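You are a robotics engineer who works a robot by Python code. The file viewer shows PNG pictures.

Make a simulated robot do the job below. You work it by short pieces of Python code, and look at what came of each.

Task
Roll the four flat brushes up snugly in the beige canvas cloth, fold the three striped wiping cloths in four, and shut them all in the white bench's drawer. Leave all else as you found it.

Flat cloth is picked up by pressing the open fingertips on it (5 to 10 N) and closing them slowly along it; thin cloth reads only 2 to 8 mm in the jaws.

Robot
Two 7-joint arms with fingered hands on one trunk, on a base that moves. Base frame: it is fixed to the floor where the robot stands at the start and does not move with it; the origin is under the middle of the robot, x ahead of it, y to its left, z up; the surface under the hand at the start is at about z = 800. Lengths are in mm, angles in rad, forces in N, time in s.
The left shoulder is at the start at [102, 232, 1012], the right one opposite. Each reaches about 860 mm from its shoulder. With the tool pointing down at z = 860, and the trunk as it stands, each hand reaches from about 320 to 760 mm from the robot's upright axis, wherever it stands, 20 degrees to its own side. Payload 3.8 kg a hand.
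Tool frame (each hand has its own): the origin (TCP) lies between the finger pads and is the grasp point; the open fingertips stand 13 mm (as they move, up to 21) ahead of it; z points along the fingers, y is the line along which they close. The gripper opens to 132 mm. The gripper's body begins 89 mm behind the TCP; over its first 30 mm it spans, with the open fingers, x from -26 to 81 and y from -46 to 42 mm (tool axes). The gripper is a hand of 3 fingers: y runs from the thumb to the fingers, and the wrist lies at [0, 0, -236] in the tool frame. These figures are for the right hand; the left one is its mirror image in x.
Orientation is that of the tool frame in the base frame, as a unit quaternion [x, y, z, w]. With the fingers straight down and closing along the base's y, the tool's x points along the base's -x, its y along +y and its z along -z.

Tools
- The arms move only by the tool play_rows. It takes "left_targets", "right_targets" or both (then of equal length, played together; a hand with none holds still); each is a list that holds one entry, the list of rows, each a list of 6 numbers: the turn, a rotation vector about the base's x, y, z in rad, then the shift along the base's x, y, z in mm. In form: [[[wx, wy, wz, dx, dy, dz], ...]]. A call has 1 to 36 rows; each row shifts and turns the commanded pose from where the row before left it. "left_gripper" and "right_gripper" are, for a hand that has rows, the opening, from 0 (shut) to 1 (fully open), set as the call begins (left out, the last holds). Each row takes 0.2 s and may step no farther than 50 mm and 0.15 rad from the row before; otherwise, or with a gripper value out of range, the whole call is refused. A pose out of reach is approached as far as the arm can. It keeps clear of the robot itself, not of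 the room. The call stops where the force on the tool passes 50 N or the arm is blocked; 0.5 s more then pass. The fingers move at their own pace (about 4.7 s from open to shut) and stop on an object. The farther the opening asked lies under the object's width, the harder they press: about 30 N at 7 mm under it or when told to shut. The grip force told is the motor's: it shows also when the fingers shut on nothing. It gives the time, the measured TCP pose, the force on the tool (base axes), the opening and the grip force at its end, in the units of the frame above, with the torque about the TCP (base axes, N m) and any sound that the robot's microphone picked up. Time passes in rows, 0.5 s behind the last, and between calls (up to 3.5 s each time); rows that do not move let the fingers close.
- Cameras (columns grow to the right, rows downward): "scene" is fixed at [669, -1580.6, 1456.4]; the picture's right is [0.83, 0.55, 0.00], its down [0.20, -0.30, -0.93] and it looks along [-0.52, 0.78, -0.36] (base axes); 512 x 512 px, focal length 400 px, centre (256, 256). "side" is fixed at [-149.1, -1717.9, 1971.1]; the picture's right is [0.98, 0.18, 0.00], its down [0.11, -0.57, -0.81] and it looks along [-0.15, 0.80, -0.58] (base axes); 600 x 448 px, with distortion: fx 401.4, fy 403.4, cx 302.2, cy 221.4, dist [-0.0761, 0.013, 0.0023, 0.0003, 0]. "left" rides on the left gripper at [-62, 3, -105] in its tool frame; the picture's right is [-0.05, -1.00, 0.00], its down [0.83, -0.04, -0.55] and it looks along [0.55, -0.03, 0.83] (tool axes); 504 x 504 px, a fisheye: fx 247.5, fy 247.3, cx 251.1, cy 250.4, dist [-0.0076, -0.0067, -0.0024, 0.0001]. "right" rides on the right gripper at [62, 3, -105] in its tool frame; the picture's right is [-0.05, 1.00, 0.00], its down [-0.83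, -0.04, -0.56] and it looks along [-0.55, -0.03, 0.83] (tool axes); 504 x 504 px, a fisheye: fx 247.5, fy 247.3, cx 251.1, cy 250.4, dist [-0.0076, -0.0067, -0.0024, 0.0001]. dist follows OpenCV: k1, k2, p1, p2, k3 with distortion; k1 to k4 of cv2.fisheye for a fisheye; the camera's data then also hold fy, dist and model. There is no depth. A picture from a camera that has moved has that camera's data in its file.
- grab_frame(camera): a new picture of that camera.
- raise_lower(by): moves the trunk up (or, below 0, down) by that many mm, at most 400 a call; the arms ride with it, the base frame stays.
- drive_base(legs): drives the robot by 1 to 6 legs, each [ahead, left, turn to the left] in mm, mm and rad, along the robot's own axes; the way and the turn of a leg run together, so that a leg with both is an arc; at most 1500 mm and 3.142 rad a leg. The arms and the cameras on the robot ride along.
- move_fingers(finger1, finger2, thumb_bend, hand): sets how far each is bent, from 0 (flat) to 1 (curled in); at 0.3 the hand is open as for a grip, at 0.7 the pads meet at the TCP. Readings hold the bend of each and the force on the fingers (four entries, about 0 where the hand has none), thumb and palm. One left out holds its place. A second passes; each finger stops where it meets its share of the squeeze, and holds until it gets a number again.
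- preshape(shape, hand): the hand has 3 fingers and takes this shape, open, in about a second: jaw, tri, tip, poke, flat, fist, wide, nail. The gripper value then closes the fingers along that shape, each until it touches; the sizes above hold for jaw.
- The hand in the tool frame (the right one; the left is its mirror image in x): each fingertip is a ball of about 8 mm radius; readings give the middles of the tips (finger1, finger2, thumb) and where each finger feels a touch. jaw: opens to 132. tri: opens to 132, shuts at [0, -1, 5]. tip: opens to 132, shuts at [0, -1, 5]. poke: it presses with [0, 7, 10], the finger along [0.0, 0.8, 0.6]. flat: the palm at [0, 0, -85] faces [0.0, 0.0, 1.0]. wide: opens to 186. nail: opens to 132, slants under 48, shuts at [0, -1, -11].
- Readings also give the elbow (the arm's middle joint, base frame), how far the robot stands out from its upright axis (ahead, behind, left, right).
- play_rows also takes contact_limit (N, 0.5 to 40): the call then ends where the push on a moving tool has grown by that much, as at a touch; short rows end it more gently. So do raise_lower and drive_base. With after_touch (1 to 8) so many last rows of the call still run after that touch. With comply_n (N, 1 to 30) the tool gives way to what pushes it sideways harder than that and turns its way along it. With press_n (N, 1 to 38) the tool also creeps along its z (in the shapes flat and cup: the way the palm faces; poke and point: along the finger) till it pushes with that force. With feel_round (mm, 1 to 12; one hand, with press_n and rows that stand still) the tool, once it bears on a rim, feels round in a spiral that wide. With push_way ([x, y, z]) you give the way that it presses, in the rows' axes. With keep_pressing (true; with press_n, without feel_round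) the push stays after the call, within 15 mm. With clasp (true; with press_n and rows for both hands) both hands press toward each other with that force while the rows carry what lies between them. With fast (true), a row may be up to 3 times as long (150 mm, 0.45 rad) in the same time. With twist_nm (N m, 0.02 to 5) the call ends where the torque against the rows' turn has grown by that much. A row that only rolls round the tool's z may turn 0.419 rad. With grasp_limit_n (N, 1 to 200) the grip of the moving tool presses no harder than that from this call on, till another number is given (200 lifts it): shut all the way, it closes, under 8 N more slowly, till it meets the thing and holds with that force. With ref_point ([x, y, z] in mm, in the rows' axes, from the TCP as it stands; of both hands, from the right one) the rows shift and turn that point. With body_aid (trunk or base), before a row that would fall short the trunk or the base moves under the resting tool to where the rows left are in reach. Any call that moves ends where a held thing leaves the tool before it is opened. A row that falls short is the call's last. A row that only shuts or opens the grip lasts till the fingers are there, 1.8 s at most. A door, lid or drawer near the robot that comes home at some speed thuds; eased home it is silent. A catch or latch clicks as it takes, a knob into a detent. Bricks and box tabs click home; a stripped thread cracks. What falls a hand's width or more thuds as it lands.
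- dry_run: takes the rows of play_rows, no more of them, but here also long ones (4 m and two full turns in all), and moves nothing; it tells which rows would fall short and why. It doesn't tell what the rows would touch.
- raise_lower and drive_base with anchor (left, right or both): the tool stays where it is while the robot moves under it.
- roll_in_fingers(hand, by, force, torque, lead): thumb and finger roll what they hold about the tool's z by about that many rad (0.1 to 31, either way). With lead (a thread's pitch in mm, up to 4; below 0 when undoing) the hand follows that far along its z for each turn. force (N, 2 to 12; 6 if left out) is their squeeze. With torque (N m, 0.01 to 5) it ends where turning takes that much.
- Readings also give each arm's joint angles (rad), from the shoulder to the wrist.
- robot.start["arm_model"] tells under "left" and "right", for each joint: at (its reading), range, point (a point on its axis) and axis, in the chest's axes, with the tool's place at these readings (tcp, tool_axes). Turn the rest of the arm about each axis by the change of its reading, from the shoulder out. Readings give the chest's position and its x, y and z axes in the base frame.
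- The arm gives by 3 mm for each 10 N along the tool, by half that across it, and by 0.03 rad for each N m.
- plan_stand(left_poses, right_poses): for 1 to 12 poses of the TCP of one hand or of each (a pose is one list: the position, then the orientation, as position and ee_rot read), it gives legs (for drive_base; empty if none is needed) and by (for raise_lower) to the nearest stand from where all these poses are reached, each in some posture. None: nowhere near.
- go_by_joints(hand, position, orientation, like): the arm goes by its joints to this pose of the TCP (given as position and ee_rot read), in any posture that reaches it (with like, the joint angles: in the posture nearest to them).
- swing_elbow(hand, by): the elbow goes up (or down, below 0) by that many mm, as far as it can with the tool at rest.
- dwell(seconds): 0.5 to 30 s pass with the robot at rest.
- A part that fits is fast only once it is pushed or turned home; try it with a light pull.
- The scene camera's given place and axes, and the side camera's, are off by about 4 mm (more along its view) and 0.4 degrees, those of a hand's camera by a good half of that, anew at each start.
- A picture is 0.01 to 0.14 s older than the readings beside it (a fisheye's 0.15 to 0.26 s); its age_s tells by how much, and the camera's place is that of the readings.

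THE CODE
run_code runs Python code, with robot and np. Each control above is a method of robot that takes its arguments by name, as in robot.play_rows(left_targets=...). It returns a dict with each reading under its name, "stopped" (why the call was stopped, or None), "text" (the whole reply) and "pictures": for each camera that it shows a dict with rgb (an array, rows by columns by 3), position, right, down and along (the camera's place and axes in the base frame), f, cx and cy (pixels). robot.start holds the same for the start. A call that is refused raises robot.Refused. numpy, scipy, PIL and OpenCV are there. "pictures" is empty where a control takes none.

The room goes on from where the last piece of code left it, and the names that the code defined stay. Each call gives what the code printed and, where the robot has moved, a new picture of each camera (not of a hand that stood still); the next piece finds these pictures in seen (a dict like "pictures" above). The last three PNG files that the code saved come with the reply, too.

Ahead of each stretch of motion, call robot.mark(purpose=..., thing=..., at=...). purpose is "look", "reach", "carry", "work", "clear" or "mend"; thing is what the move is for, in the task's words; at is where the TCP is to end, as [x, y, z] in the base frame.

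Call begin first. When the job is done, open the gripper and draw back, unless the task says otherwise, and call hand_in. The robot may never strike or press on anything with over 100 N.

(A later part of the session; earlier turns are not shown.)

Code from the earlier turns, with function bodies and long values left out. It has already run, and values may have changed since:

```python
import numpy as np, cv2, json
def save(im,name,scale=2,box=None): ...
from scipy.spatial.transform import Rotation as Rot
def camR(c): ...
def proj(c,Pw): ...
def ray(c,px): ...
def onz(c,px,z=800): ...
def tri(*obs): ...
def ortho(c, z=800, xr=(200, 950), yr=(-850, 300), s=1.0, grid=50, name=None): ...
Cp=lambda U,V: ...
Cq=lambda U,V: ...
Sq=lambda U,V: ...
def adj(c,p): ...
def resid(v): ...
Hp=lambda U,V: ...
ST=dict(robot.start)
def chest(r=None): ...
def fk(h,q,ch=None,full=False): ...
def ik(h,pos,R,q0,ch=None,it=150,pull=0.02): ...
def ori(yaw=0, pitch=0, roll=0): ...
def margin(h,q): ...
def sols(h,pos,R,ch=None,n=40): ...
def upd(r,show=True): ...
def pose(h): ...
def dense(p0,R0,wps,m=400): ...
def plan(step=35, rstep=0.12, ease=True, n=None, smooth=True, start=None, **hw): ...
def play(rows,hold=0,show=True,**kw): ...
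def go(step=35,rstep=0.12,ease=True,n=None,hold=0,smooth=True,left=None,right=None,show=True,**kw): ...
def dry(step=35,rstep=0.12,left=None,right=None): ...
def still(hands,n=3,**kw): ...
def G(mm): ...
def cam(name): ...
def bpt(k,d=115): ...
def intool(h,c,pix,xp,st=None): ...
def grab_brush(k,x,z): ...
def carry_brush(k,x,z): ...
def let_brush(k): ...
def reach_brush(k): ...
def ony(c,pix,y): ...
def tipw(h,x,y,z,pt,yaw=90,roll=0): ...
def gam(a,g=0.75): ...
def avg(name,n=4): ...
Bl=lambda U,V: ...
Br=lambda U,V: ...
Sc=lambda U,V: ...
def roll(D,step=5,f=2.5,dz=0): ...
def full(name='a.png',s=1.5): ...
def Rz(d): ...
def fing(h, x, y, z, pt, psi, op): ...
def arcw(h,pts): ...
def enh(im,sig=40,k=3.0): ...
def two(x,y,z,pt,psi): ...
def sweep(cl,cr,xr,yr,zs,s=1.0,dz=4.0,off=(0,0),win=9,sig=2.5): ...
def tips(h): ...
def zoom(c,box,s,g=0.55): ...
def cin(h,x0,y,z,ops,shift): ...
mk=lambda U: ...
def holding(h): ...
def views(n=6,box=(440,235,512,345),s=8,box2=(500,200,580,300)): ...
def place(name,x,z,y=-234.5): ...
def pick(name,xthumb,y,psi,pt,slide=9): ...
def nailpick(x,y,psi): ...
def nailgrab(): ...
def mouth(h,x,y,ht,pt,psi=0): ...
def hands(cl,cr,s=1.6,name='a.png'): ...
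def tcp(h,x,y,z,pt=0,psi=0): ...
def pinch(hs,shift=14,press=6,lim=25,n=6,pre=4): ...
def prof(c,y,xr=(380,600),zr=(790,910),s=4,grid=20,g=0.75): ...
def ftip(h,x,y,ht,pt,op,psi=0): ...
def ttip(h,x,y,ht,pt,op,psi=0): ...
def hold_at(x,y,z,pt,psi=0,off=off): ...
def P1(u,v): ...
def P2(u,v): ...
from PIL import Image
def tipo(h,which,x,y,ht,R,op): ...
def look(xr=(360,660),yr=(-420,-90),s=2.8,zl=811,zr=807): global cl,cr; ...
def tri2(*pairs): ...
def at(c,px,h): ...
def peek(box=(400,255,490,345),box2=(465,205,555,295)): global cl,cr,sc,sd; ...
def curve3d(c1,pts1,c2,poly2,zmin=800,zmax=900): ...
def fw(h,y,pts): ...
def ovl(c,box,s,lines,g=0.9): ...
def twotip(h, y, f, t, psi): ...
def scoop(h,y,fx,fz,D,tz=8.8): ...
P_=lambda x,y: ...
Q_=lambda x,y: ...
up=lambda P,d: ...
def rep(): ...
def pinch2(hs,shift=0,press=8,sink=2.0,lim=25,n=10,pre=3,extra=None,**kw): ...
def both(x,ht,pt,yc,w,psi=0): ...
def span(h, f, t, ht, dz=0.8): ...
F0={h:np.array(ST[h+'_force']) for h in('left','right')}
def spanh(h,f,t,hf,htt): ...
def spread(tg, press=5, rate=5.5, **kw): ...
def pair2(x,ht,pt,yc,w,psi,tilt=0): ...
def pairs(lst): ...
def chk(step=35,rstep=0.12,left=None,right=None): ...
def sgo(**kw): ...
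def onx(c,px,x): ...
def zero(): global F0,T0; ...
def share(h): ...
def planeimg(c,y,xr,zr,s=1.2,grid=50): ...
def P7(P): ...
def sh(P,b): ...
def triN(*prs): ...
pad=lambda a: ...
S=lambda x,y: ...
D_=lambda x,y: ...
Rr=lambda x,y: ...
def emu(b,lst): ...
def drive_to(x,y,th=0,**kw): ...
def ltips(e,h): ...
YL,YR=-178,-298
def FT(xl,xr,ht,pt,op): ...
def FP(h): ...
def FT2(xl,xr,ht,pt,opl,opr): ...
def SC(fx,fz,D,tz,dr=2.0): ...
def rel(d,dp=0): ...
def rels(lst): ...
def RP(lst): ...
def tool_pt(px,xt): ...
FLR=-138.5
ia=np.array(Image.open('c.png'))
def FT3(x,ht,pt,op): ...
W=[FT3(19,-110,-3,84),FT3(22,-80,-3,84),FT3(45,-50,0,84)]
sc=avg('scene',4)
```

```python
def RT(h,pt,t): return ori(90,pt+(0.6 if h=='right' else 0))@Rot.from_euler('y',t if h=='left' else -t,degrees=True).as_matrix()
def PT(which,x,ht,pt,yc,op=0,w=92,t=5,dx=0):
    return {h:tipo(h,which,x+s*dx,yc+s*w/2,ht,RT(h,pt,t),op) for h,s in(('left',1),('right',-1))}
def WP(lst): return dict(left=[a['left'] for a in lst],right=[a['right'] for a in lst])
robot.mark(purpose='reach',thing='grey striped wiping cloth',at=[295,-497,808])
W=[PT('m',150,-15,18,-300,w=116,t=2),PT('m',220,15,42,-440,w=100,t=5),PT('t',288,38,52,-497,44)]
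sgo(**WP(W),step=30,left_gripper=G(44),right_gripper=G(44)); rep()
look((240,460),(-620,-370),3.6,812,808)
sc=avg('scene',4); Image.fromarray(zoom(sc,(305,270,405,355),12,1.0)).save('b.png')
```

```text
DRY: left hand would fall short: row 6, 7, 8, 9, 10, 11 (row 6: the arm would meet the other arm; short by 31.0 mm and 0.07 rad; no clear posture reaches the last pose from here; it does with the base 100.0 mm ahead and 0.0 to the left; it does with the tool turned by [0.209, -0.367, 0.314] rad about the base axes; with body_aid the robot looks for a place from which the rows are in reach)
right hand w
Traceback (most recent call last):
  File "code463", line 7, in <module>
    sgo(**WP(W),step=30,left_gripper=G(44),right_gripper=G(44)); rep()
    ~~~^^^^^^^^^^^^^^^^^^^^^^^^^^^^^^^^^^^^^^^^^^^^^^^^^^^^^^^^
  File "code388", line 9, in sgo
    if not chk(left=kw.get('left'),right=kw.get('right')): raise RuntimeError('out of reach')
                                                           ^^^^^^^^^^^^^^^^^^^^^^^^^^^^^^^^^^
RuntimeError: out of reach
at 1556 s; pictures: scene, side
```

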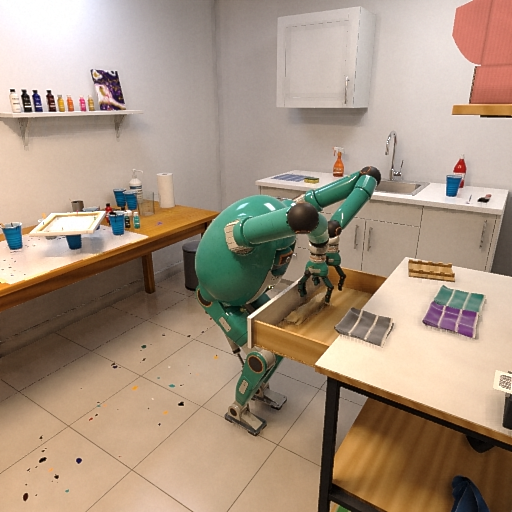

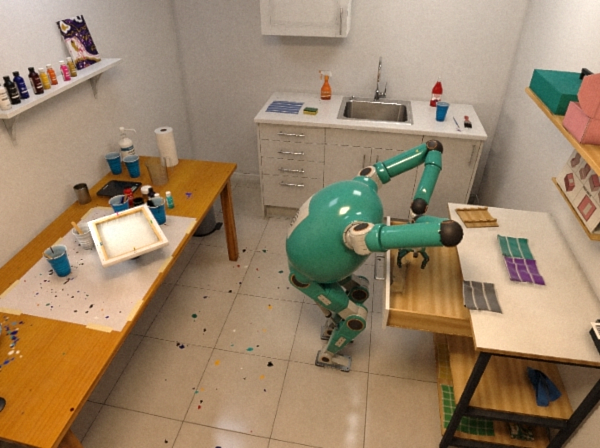

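```python
print(RT('left',0,5)[:,2].round(3),pair2(300,0,0,-497,105,0,5)[0][1][:,2].round(3))
import io,contextlib
def q(W,step=30):
    s=io.StringIO()
    with contextlib.redirect_stdout(s): ok=chk(step=step,**WP(W))
    return ok,s.getvalue()[5:150].replace('\n',' ')
for w,t in((105,1.5),(105,5),(100,5),(100,8),(92,8),(92,12)):
    for pt in(45,52):
        print(w,t,pt,q([PT('m',150,-15,18,-300,w=118,t=2),PT('m',220,15,38,-440,w=110,t=t),PT('t',288,38,pt,-497,44,w=w,t=t)]))
```

```text
[-0.    -0.087 -0.996] [ 0.    -0.087 -0.996]
105 1.5 45 (False, 'left hand would fall short: row 6, 7, 8, 9, 10 (row 6: the arm would meet the other arm; short by 16.0 mm and 0.035 rad; no clear posture reaches')
105 1.5 52 (False, 'left hand would fall short: row 6, 7, 8, 9, 10, 11, 12, 13 (row 6: the arm would meet the other arm; short by 17.0 mm and 0.035 rad; no clear pos')
105 5 45 (False, 'left hand would fall short: row 6, 7, 8, 9, 10, 11 (row 6: the arm would meet the other arm; short by 11.0 mm and 0.017 rad; no clear posture rea')
105 5 52 (False, 'left hand would fall short: row 6, 7, 8, 9, 10, 11, 12, 13 (row 6: the arm would meet the other arm; short by 11.0 mm and 0.017 rad; no clear pos')
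100 5 45 (False, 'left hand would fall short: row 6, 7, 8, 9, 10 (row 6: the arm would meet the other arm; short by 11.0 mm and 0.017 rad; no clear posture reaches')
100 5 52 (False, 'left hand would fall short: row 6, 7, 8, 9, 10, 11, 12, 13 (row 6: the arm would meet the other arm; short by 12.0 mm and 0.017 rad; no clear pos')
100 8 45 (False, 'left hand would fall short: row 6, 7, 8, 9, 10, 11 (row 6: the arm would meet the other arm; short by 6.0 mm and 0.017 rad; no clear posture reac')
100 8 52 (False, 'left hand would fall short: row 6, 7, 8, 9, 10, 11, 12, 13 (row 6: the arm would meet the other arm; short by 8.0 mm and 0.017 rad; no clear post')
92 8 45 (False, 'left hand would fall short: row 6, 7, 8, 9, 10, 11 (row 6: the arm would meet the other arm; short by 8.0 mm and 0.017 rad; no clear posture reac')
92 8 52 (False, 'left hand would fall short: row 6, 7, 8, 9, 10, 11, 12, 13 (row 6: the arm would meet the other arm; short by 9.0 mm and 0.017 rad; no clear post')
92 12 45 (False, 'left hand would fall short: row 7, 8, 9, 10, 11 (row 7: the arm would meet the other arm; short by 23.0 mm and 0.052 rad; no clear posture reache')
92 12 52 (False, 'left hand would fall short: row 7, 8, 9, 10, 11, 12, 13 (row 7: the arm would meet the other arm; short by 25.0 mm and 0.052 rad; no clear postur')
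at 1556 s; pictures: scene, side
```

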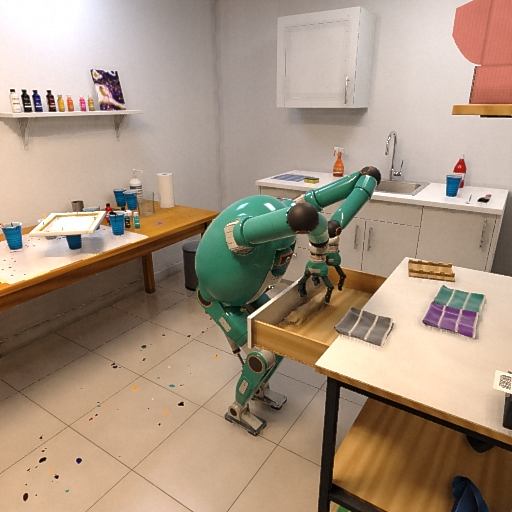

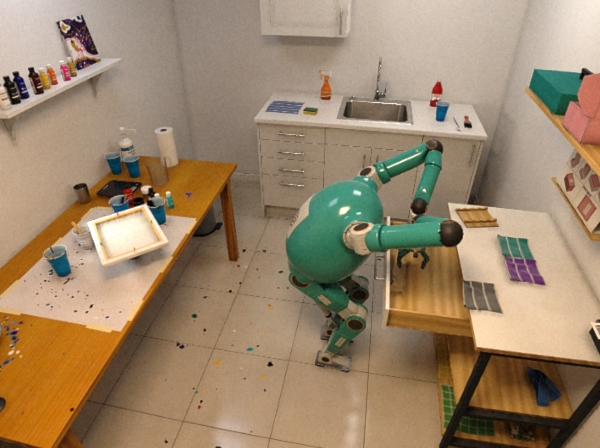

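```python
robot.mark(purpose='reach',thing='purple striped wiping cloth',at=[555,-302,850])
for w,t in((94,5),(98,4),(105,2)):
    W=[PT('m',170,10,10,-250,w=118,t=1),PT('m',330,70,22,-280,w=110,t=3),PT('f',500,60,26,-302,44,w=w,t=t),PT('f',528,42,26,-302,44,w=w,t=t)]
    r=q(W+[PT('f',532,10,26,-302,44,w=w,t=t)]); print(w,t,r)
    if r[0]: break
WW,TT=w,t
sgo(**WP(W),step=32,left_gripper=G(44),right_gripper=G(44)); rep()
look((460,690),(-410,-40),2.7,814,810)
sc=avg('scene',4); Image.fromarray(zoom(sc,(400,265,500,350),12,1.0)).save('b.png')
```

```text
94 5 (False, 'left hand would fall short: row 18 (row 18: the arm is stretched; short by 4.0 mm and 0.0 rad; the last pose is in reach with the trunk moved by ')
98 4 (False, 'left hand would fall short: row 18 (row 18: the arm is stretched; short by 6.0 mm and 0.0 rad; the last pose is in reach with the trunk moved by ')
105 2 (False, 'left hand would fall short: row 18 (row 18: the arm is stretched; short by 9.0 mm and 0.0 rad; the last pose is in reach with the trunk moved by ')
DRY: left hand would fall short: row 16 (row 16: the arm is stretched; short by 9.0 mm and 0.0 rad; no clear posture reaches the last pose from here; it does with the base 100.0 mm ahead and 0.0 to the left; it does with the tool turned by [0.0, -0.262, 0.0] rad about the base axes; with body_aid the robot looks for a place from which the rows are in reach)
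left fingertips at the last pose, as now bent
Traceback (most recent call last):
  File "code465", line 7, in <module>
    sgo(**WP(W),step=32,left_gripper=G(44),right_gripper=G(44)); rep()
    ~~~^^^^^^^^^^^^^^^^^^^^^^^^^^^^^^^^^^^^^^^^^^^^^^^^^^^^^^^^
  File "code388", line 9, in sgo
    if not chk(left=kw.get('left'),right=kw.get('right')): raise RuntimeError('out of reach')
                                                           ^^^^^^^^^^^^^^^^^^^^^^^^^^^^^^^^^^
RuntimeError: out of reach
at 1556 s; pictures: scene, side
```

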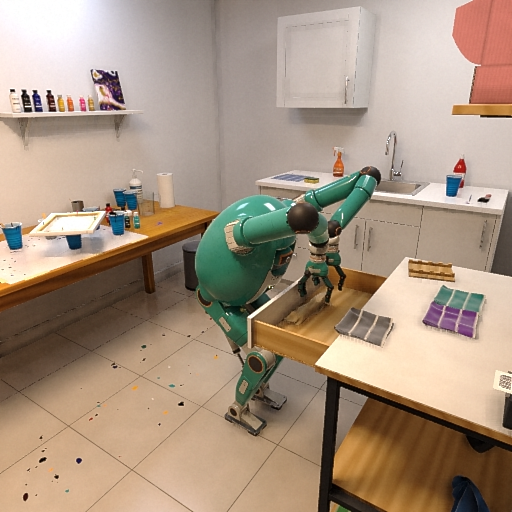

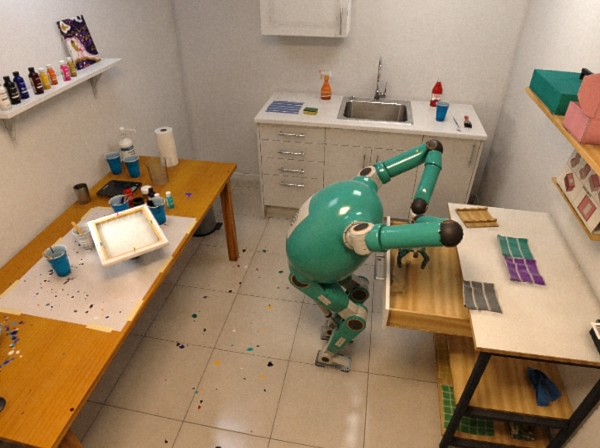

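```python
WW,TT=94,5
for pt in (31,34,37,40):
    print('green',pt,q([PT('m',330,70,22,-200,w=110,t=3),PT('f',526,42,pt,-143,44,w=WW,t=TT),PT('f',530,10,pt,-143,44,w=WW,t=TT)]))
for pt in (30,32,34):
    W=[PT('m',170,10,10,-250,w=118,t=1),PT('m',330,70,24,-280,w=110,t=3),PT('f',495,60,pt,-302,44,w=WW,t=TT),PT('f',524,42,pt,-302,44,w=WW,t=TT)]
    r=q(W+[PT('f',536,10,pt,-302,44,w=WW,t=TT)]); print(pt,r)
    if r[0]: break
PP=pt
sgo(**WP(W),step=32,left_gripper=G(44),right_gripper=G(44)); rep()
look((460,690),(-410,-40),2.7,814,810)
sc=avg('scene',4); Image.fromarray(zoom(sc,(400,265,500,350),12,1.0)).save('b.png')
```

```text
green 31 (True, '')
green 34 (True, '')
green 37 (True, '')
green 40 (True, '')
30 (True, '')
t=1560.0 stop=None
 l p=[545.2, -254.7, 867.7] F=[-0.2, 0.1, 0.5] open=44.5 g=0.1
 r p=[547.4, -349.2, 863.8] F=[-0.2, -0.7, -0.5] open=43.4 g=0.0
left [[525.5, -242.7, 40.3], [523.8, -267.1, 42.8], [576.6, -255.1, 72.1]] [0.0, 0.1, 0.0, 0.1, 0.0, 0.0] [-0.2, 0.1, 0.5] 60.2
right [[526.0, -361.2, 40.9], [524.2, -337.2, 42.7], [575.9, -348.4, 73.0]] [0.0, 0.0, 0.0, 0.1, 0.0, 0.1] [-0.2, -0.7, -0.5] 59.6
at 1560 s; pictures: scene, right, left, side, a.png, c.png, b.png
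```

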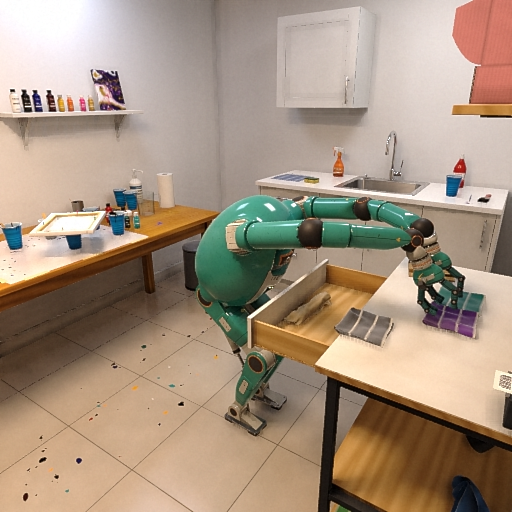

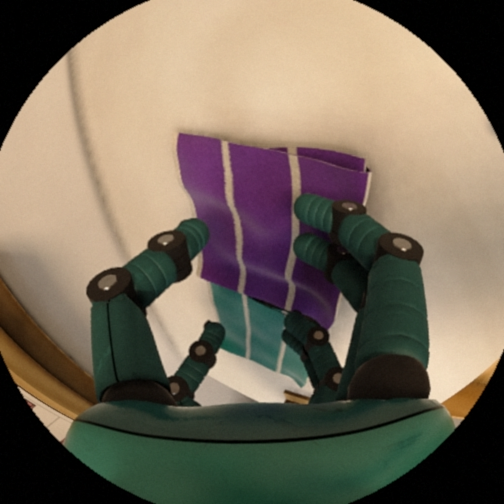

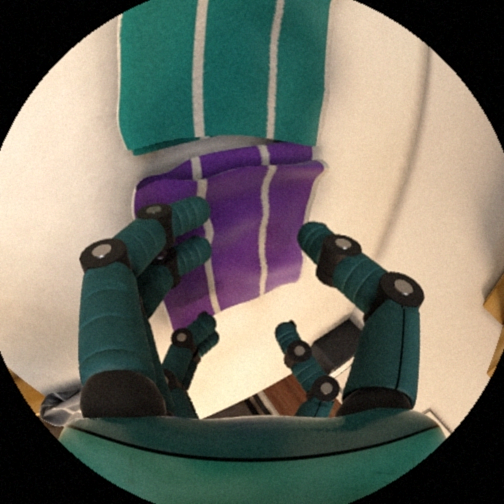

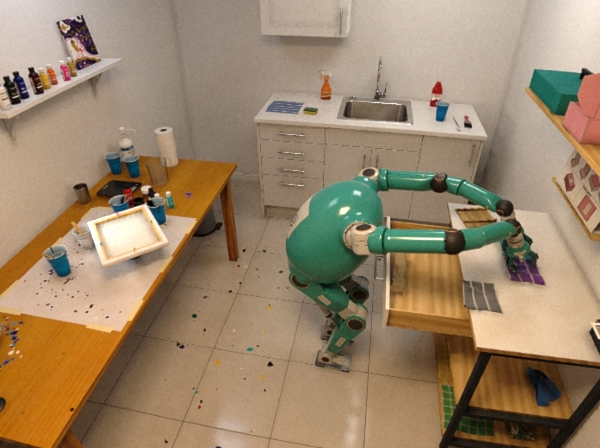

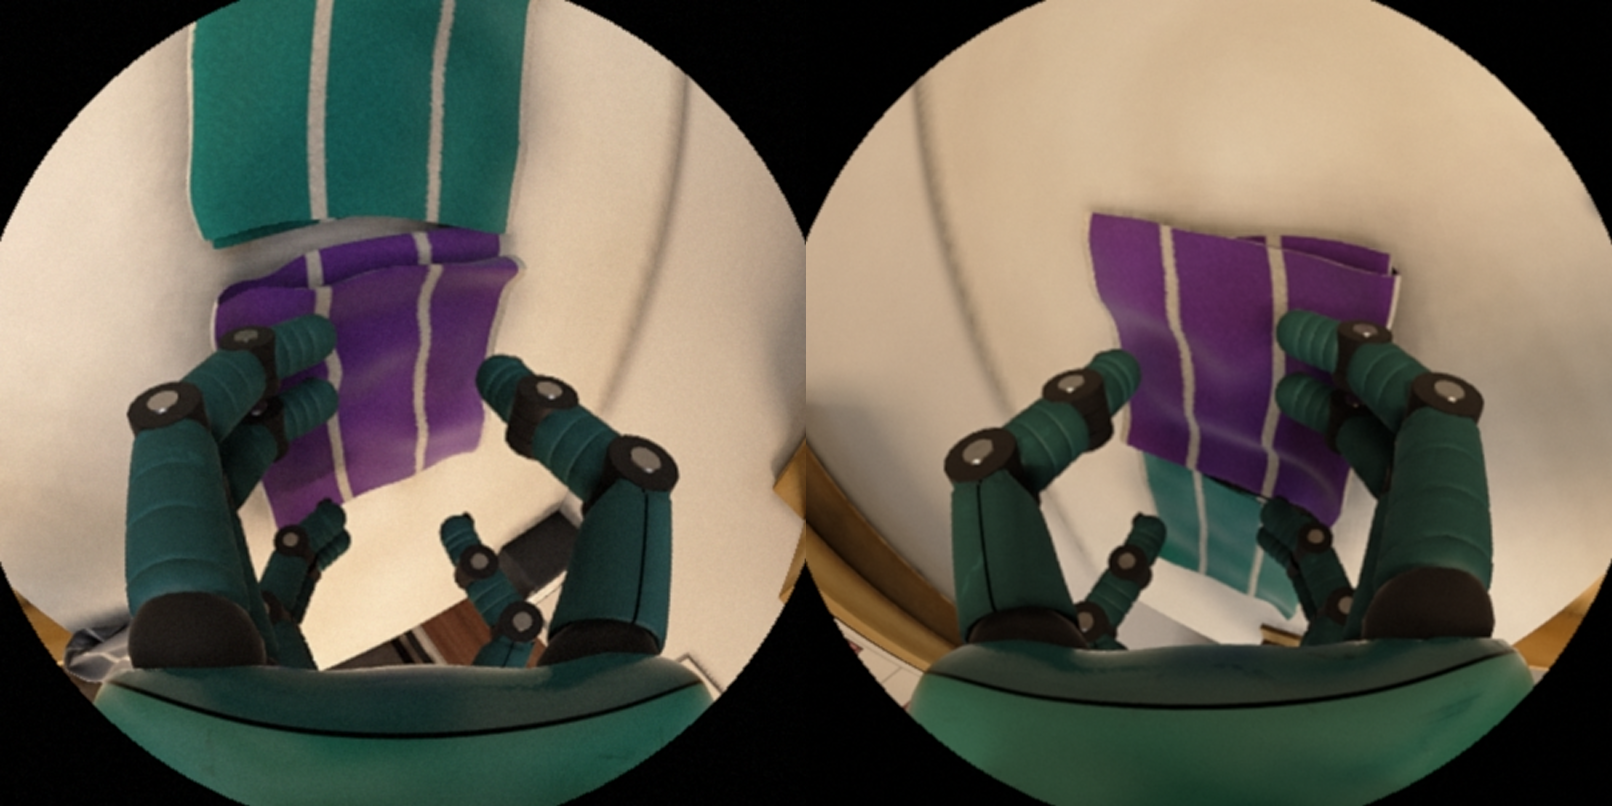

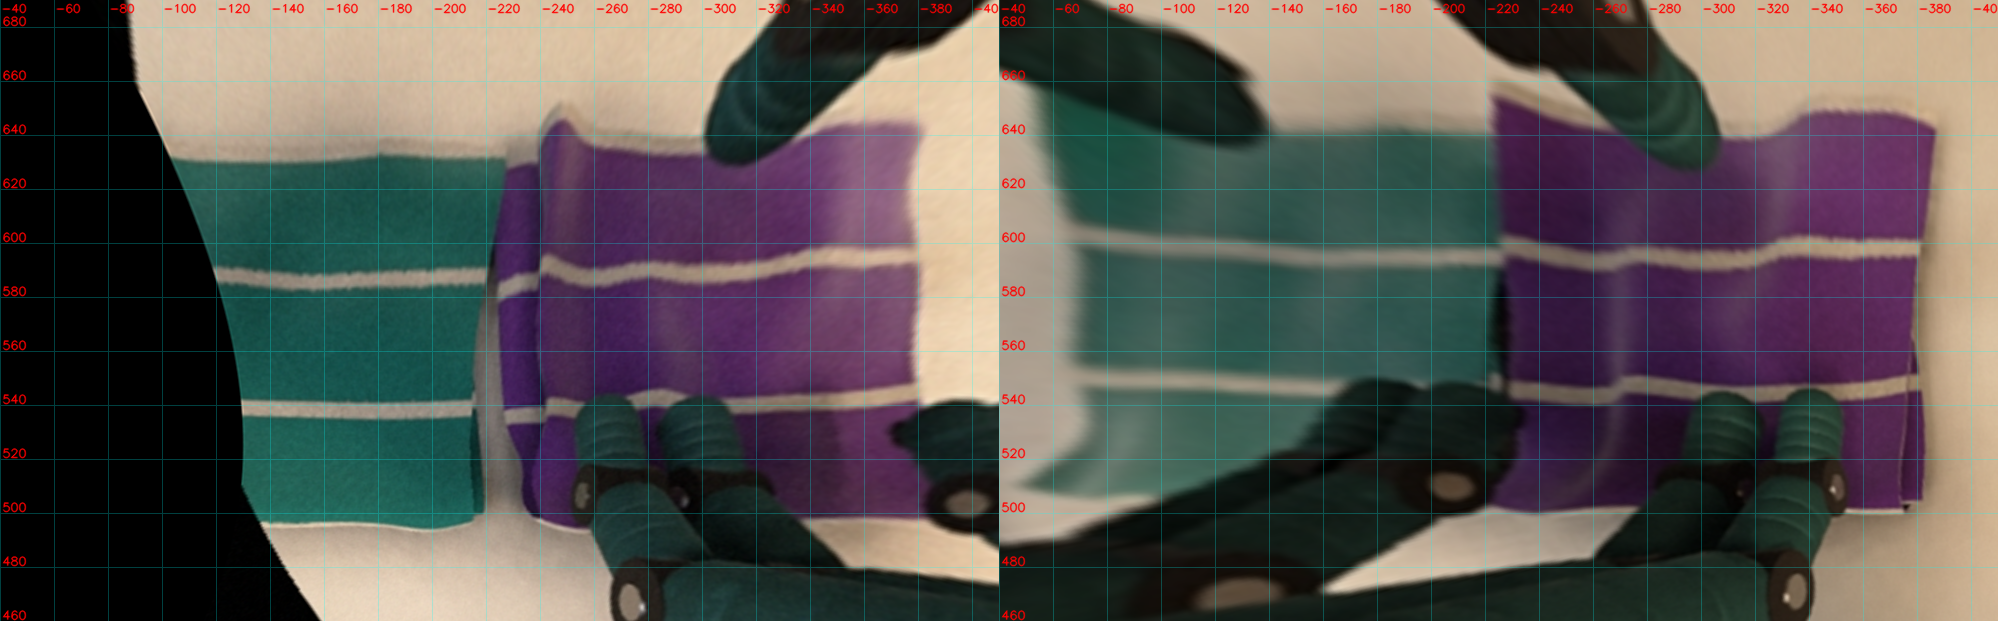

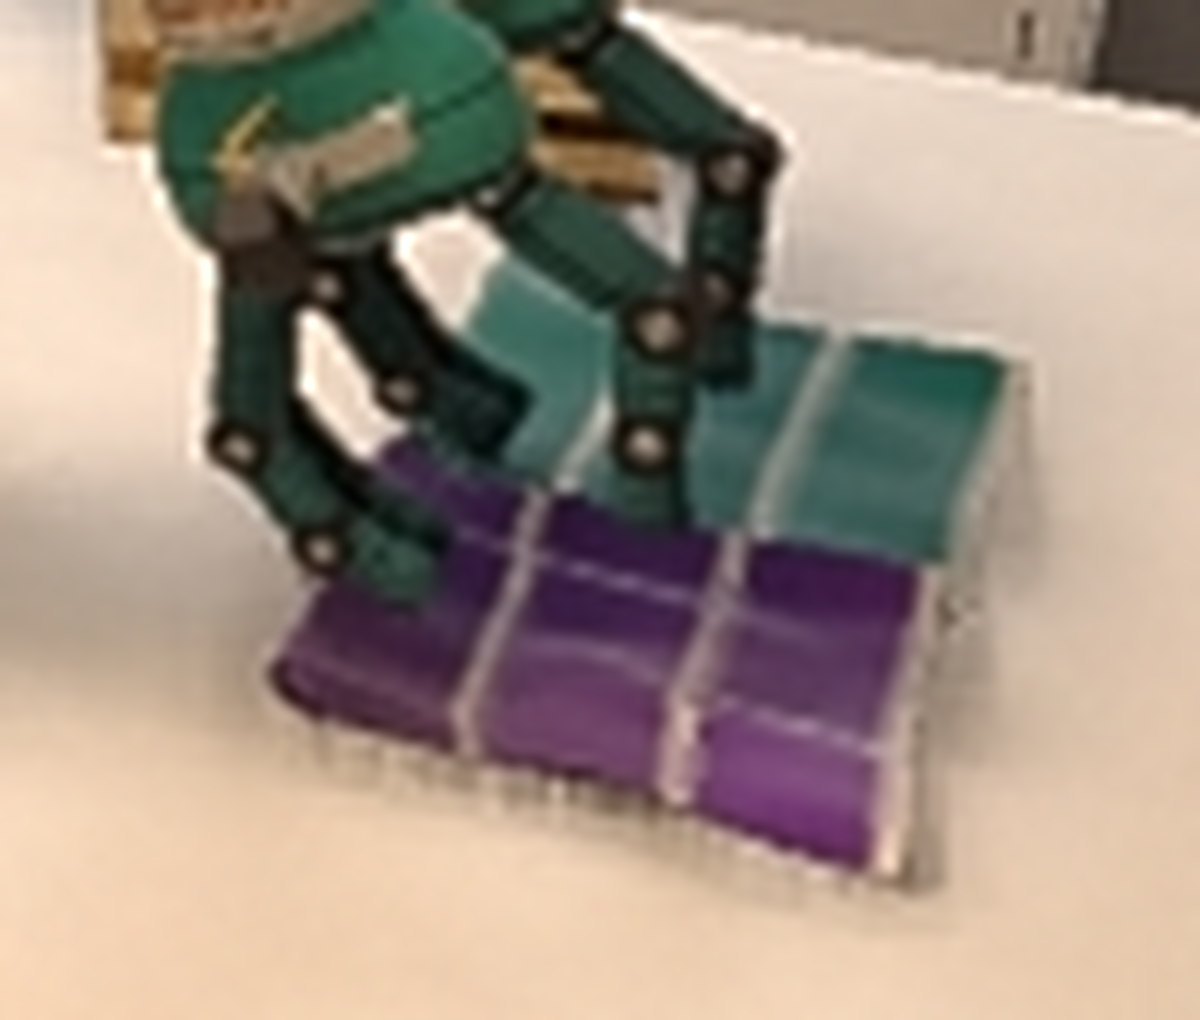

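```python
YC=-305
zero()
go(**WP([PT('f',535,22,PP,YC,44,w=WW,t=TT)]),step=8)
go(**WP([PT('f',535,11,PP,YC,44,w=WW,t=TT)]),step=3,ease=False,contact_limit=2.5); rep()
still(['left','right'],3,press_n=3); rep()
look((460,690),(-410,-40),2.7,814,810)
```

```text
t=1561.4 stop=None
 l p=[555.6, -257.4, 848.5] F=[0.5, -0.3, 0.5] open=44.5 g=0.0
 r p=[558.8, -352.3, 845.1] F=[-0.1, -0.8, -0.4] open=43.4 g=0.1
t=1563.0 stop=stopped in row 4 (right hand): the force on the tool changed by as much as was asked; the commanded pose now lies on the row's line, as far along as the tool got
 l p=[555.3, -257.7, 836.7] F=[-0.2, 0.0, 0.7] open=44.5 g=0.0
 r p=[557.8, -352.2, 835.2] F=[0.7, -0.9, 1.8] open=43.2 g=0.2
left [[535.5, -245.6, 9.5], [533.8, -270.0, 11.9], [586.7, -258.2, 41.0]] [0.1, 0.1, 0.0, 0.1, 0.0, 0.0] [-0.2, 0.0, 0.7] 60.2
right [[536.5, -364.2, 12.3], [534.8, -340.2, 13.9], [586.2, -351.4, 44.5]] [0.0, 0.0, 0.0, 0.0, 0.1, 0.0] [0.7, -0.9, 1.8] 59.6
t=1564.0 stop=None
 l p=[555.8, -258.0, 835.3] F=[0.1, 0.5, 1.6] open=44.5 g=0.0
 r p=[558.2, -352.3, 835.2] F=[0.6, -0.6, 3.3] open=43.2 g=0.1
left [[536.0, -245.9, 8.1], [534.3, -270.2, 10.4], [587.2, -258.5, 39.6]] [0.1, 0.0, 0.1, 0.0, 0.0, 0.0] [0.1, 0.5, 1.6] 60.2
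right [[536.9, -364.3, 12.3], [535.2, -340.3, 13.9], [586.6, -351.5, 44.5]] [0.0, 0.0, 0.1, 0.1, 0.1, 0.1] [0.6, -0.6, 3.3] 59.6
at 1564 s; pictures: scene, right, left, side, a.png, c.png
```

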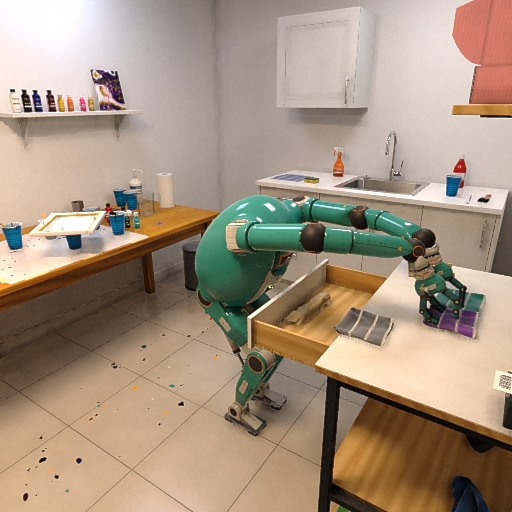

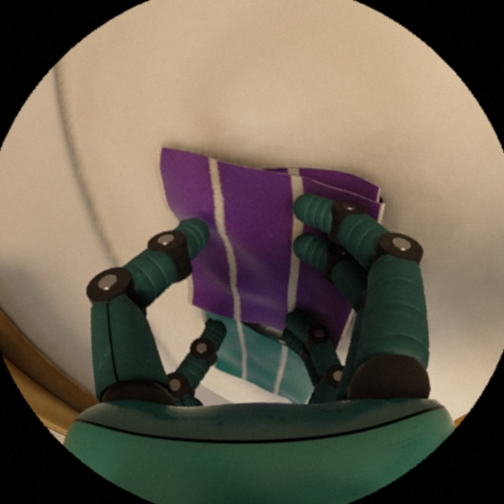

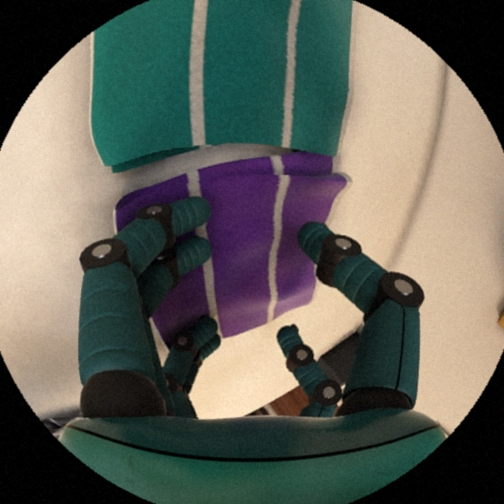

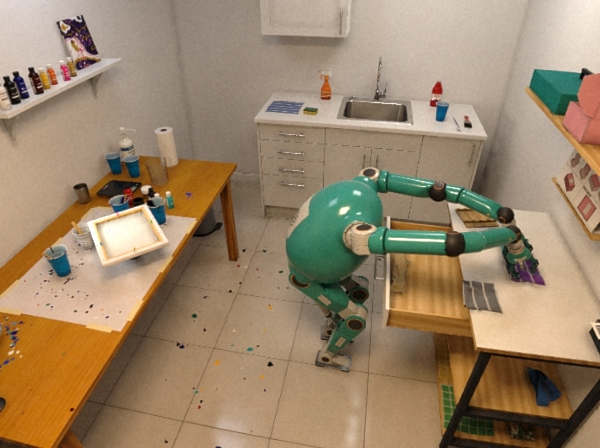

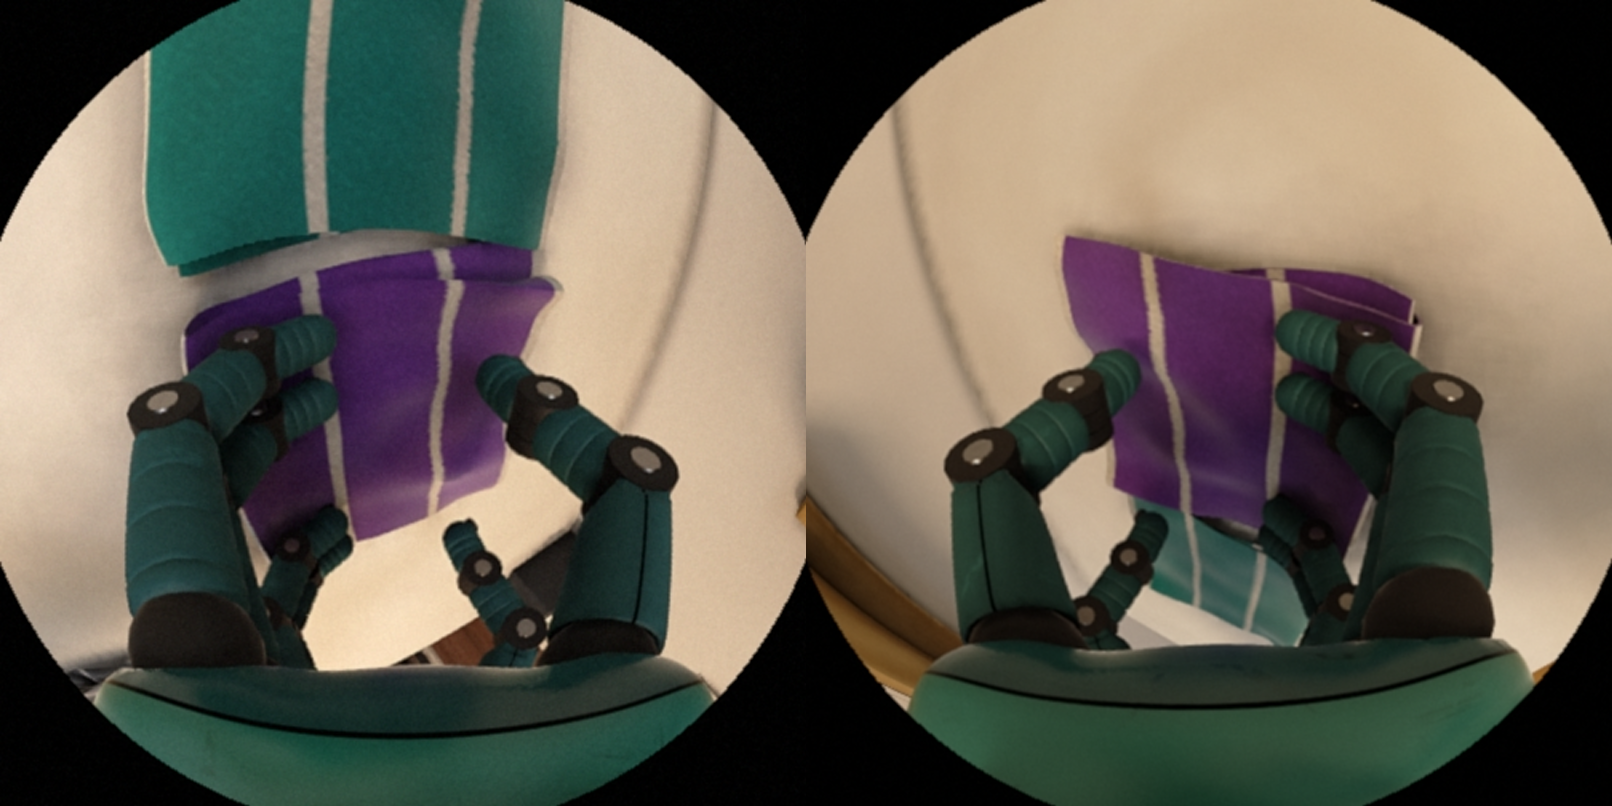

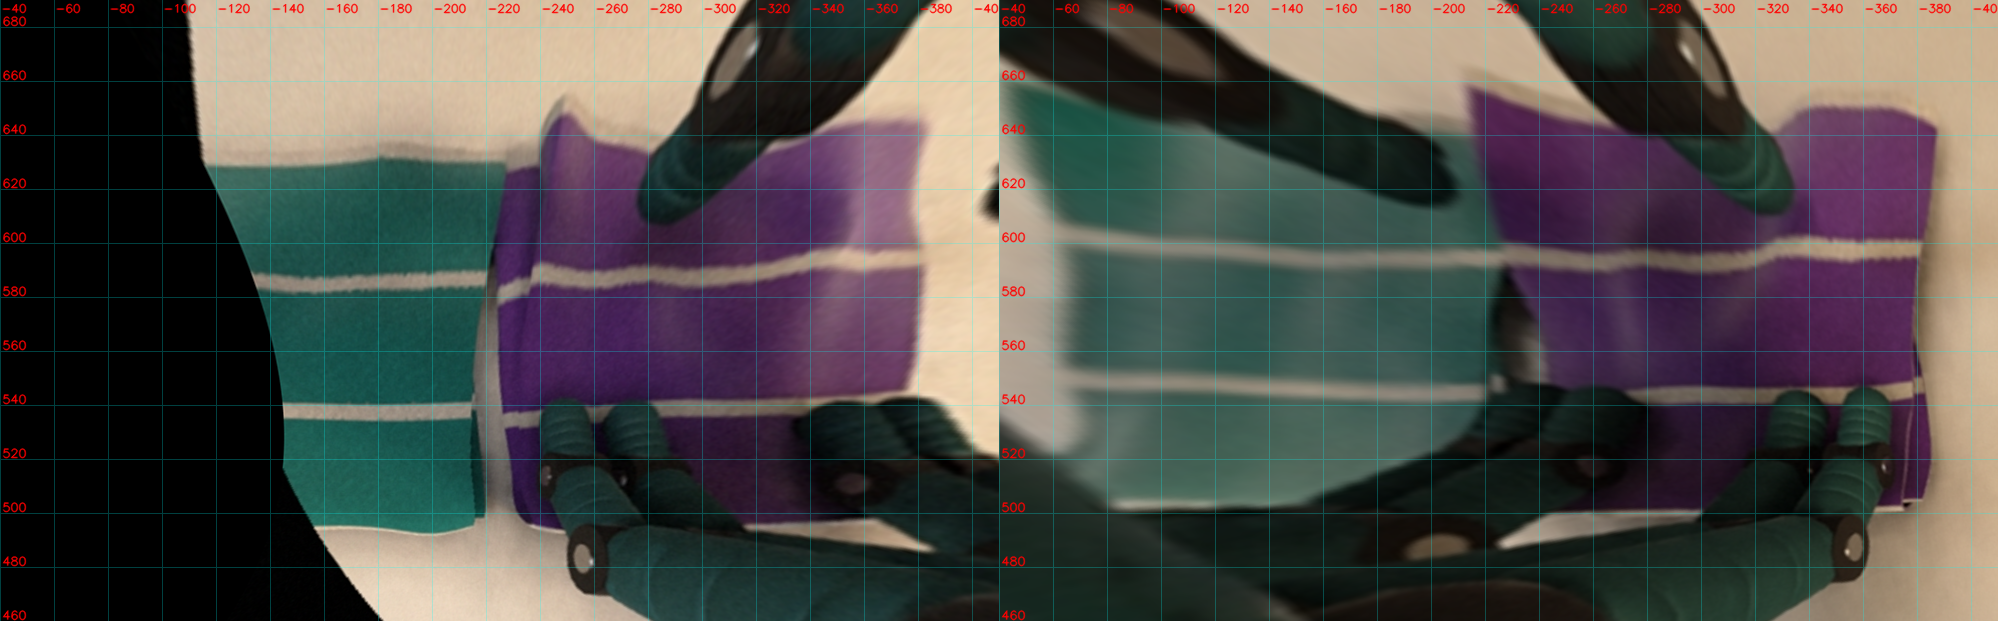

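```python
robot.mark(purpose='carry',thing='purple striped wiping cloth',at=[335,-305,835])
def drag(x1,n,press=3,dy=0):
    w=np.ones(n); w[0]=.35; w[1]=.75; w[-1]=.35; w[-2]=.75; w/=w.sum(); rows={}
    for h in('left','right'):
        r=np.zeros((n,6)); r[:,3]=(x1-FP(h)[0][0])*w; r[:,4]=dy*w; rows[h]=r
    play(rows,press_n=press); rep()
drag(450,9)
look((380,660),(-410,-40),2.7,814,810)
```

```text
t=1566.3 stop=None
 l p=[480.3, -259.1, 833.5] F=[4.5, 0.0, 17.8] open=42.7 g=0.1
 r p=[482.5, -349.9, 832.4] F=[4.8, -1.0, 17.6] open=42.2 g=0.0
left [[462.4, -247.9, 9.6], [461.0, -271.3, 9.9], [511.6, -259.4, 38.2]] [0.0, 0.1, 0.0, 0.1, 0.1, 0.0] [4.5, 0.0, 17.8] 57.4
right [[463.3, -361.6, 12.4], [459.9, -337.7, 11.2], [510.8, -349.1, 42.1]] [0.0, 0.0, 0.0, 0.0, 0.1, 0.0] [4.8, -1.0, 17.6] 57.8
at 1566 s; pictures: scene, right, left, side, a.png, c.png
```

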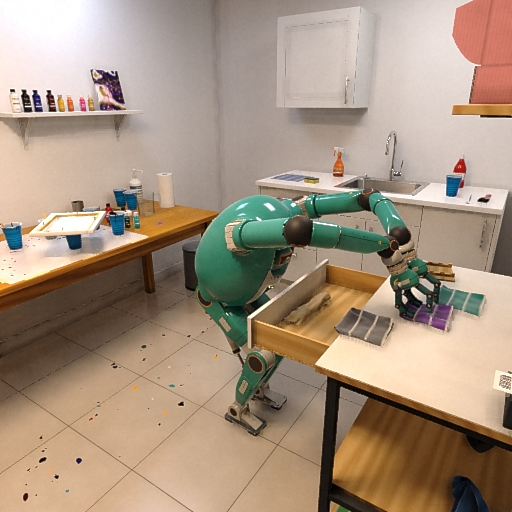

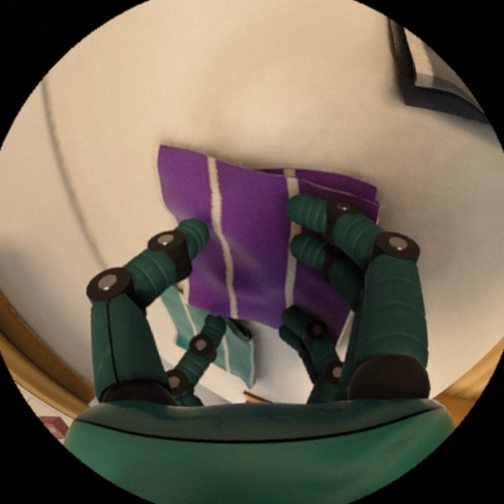

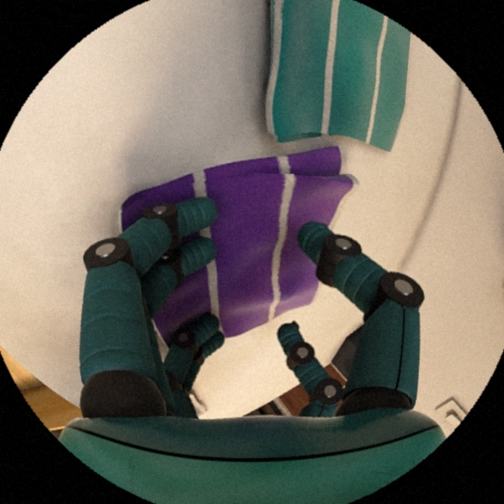

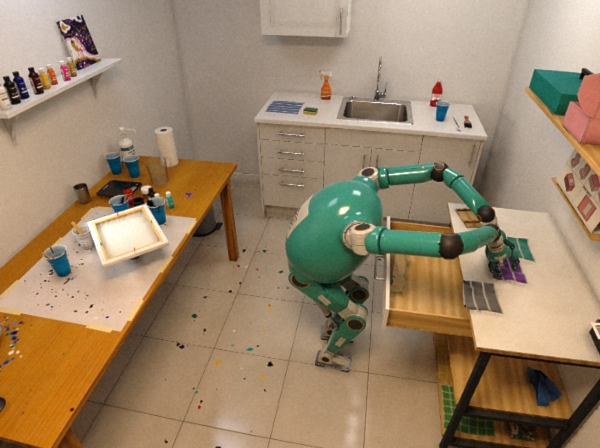

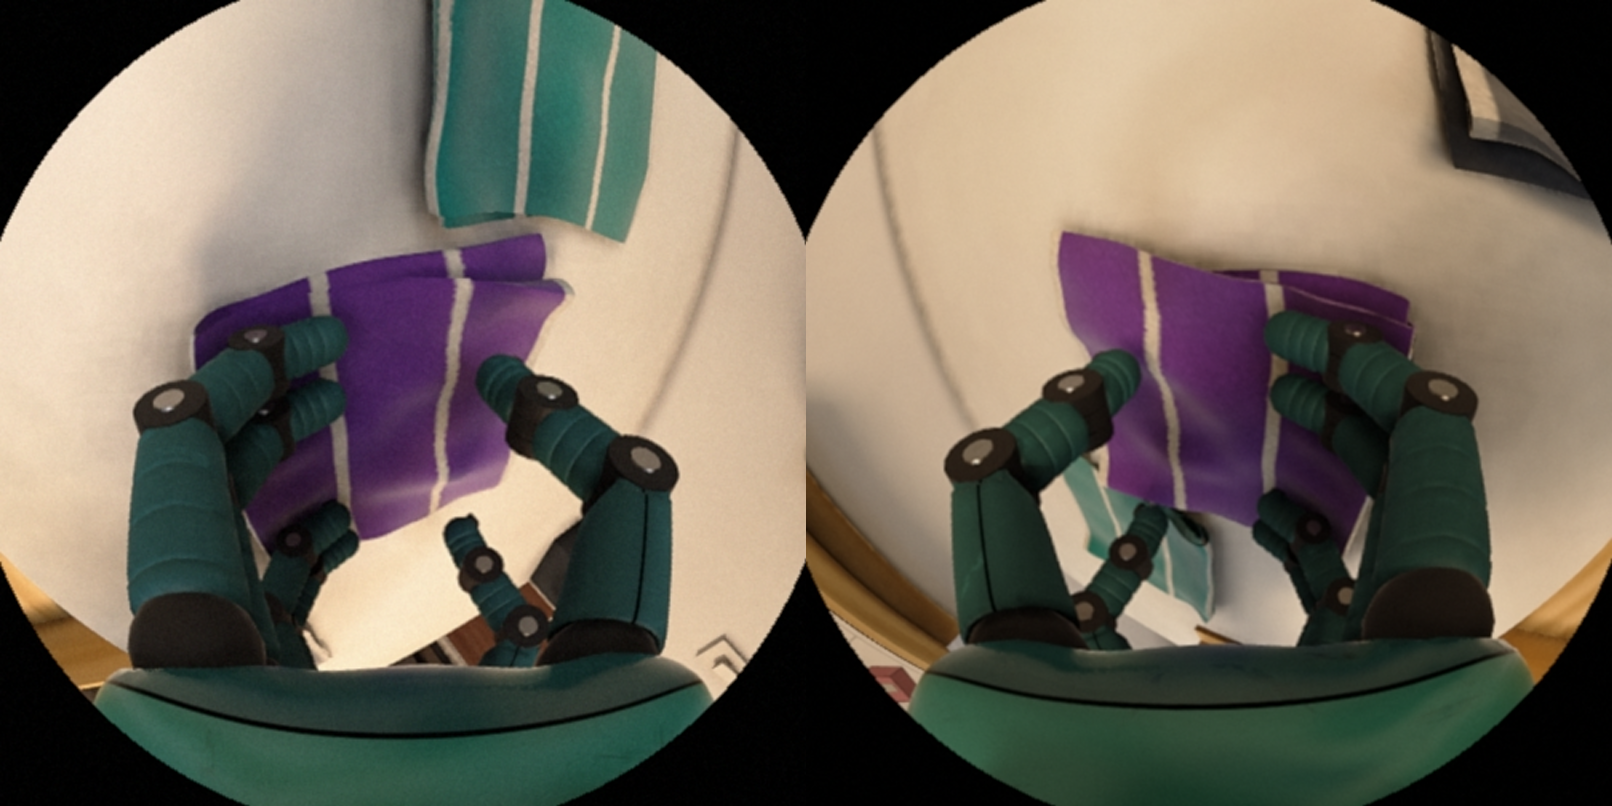

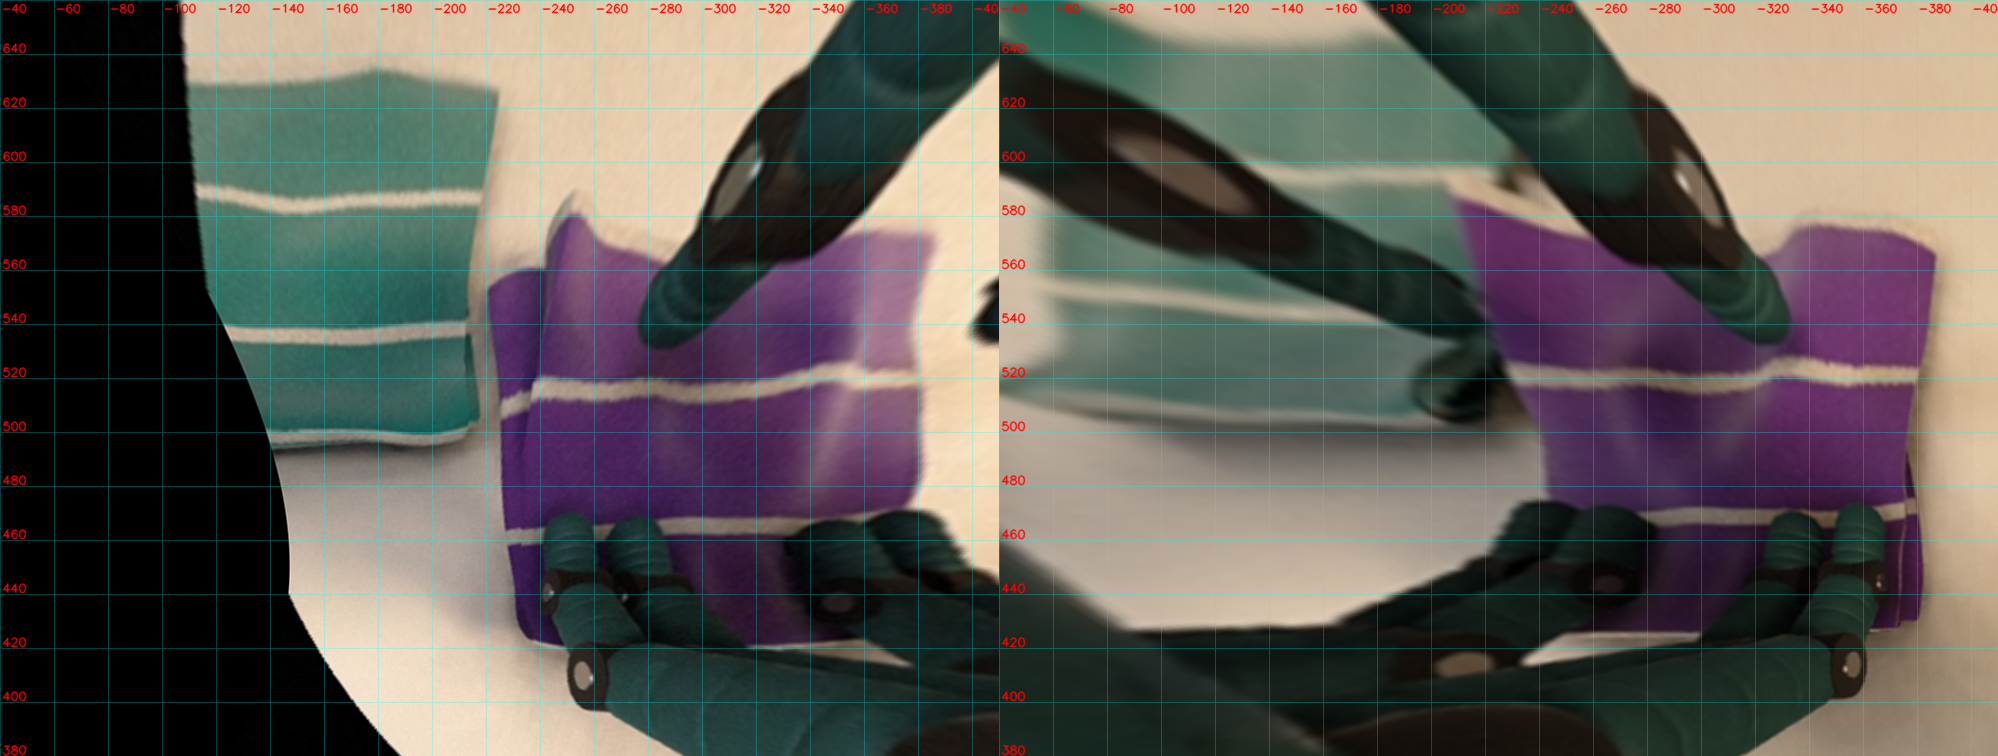

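```python
r=np.zeros((3,6)); r[:,5]=[1.5,2,1.5]; r[:,3]=[-2,-4,-5]
play({'left':r,'right':r}); rep()
def drag2(x1,n,dzl=0,dzr=0):
    w=np.ones(n); w[0]=.5; w[-1]=.35; w[-2]=.75; w/=w.sum(); rows={}
    for h,dz in(('left',dzl),('right',dzr)):
        r=np.zeros((n,6)); r[:,3]=(x1-FP(h)[0][0])*w; r[:,5]=dz*w; rows[h]=r
    play(rows); rep()
fz={h:ST[h+'_force'][2]-F0[h][2] for h in('left','right')}; print(fz)
drag2(385,6,0.35*(fz['left']-3.5)+0.5,0.35*(fz['right']-3.5))
look((300,580),(-410,-40),2.7,814,810)
```

```text
t=1567.5 stop=None
 l p=[468.5, -259.4, 836.8] F=[3.9, 0.3, 16.1] open=46.8 g=0.1
 r p=[471.5, -350.0, 835.8] F=[4.1, -0.7, 15.6] open=45.6 g=0.0
left [[446.4, -248.0, 8.5], [445.2, -272.0, 10.1], [499.8, -259.7, 41.4]] [0.0, 0.0, 0.0, 0.0, 0.0, 0.0] [3.9, 0.3, 16.1] 62.9
right [[448.9, -361.5, 12.0], [444.7, -337.6, 10.9], [499.8, -349.2, 45.4]] [0.1, 0.0, 0.0, 0.1, 0.0, 0.0] [4.1, -0.7, 15.6] 63.0
{'left': np.float64(15.600000000000001), 'right': np.float64(16.1)}
t=1569.2 stop=None
 l p=[407.5, -258.8, 837.1] F=[2.5, -0.1, 10.2] open=45.7 g=0.0
 r p=[409.5, -350.5, 836.9] F=[3.3, -0.6, 12.8] open=43.5 g=0.0
left [[385.4, -247.2, 8.9], [384.8, -270.7, 9.2], [438.8, -259.2, 41.6]] [0.0, 0.1, 0.1, 0.0, 0.0, 0.1] [2.5, -0.1, 10.2] 62.9
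right [[385.8, -362.3, 11.5], [386.5, -337.9, 15.1], [437.8, -349.6, 46.5]] [0.1, 0.1, 0.1, 0.1, 0.0, 0.1] [3.3, -0.6, 12.8] 61.4
at 1569 s; pictures: scene, right, left, side, a.png, c.png
```

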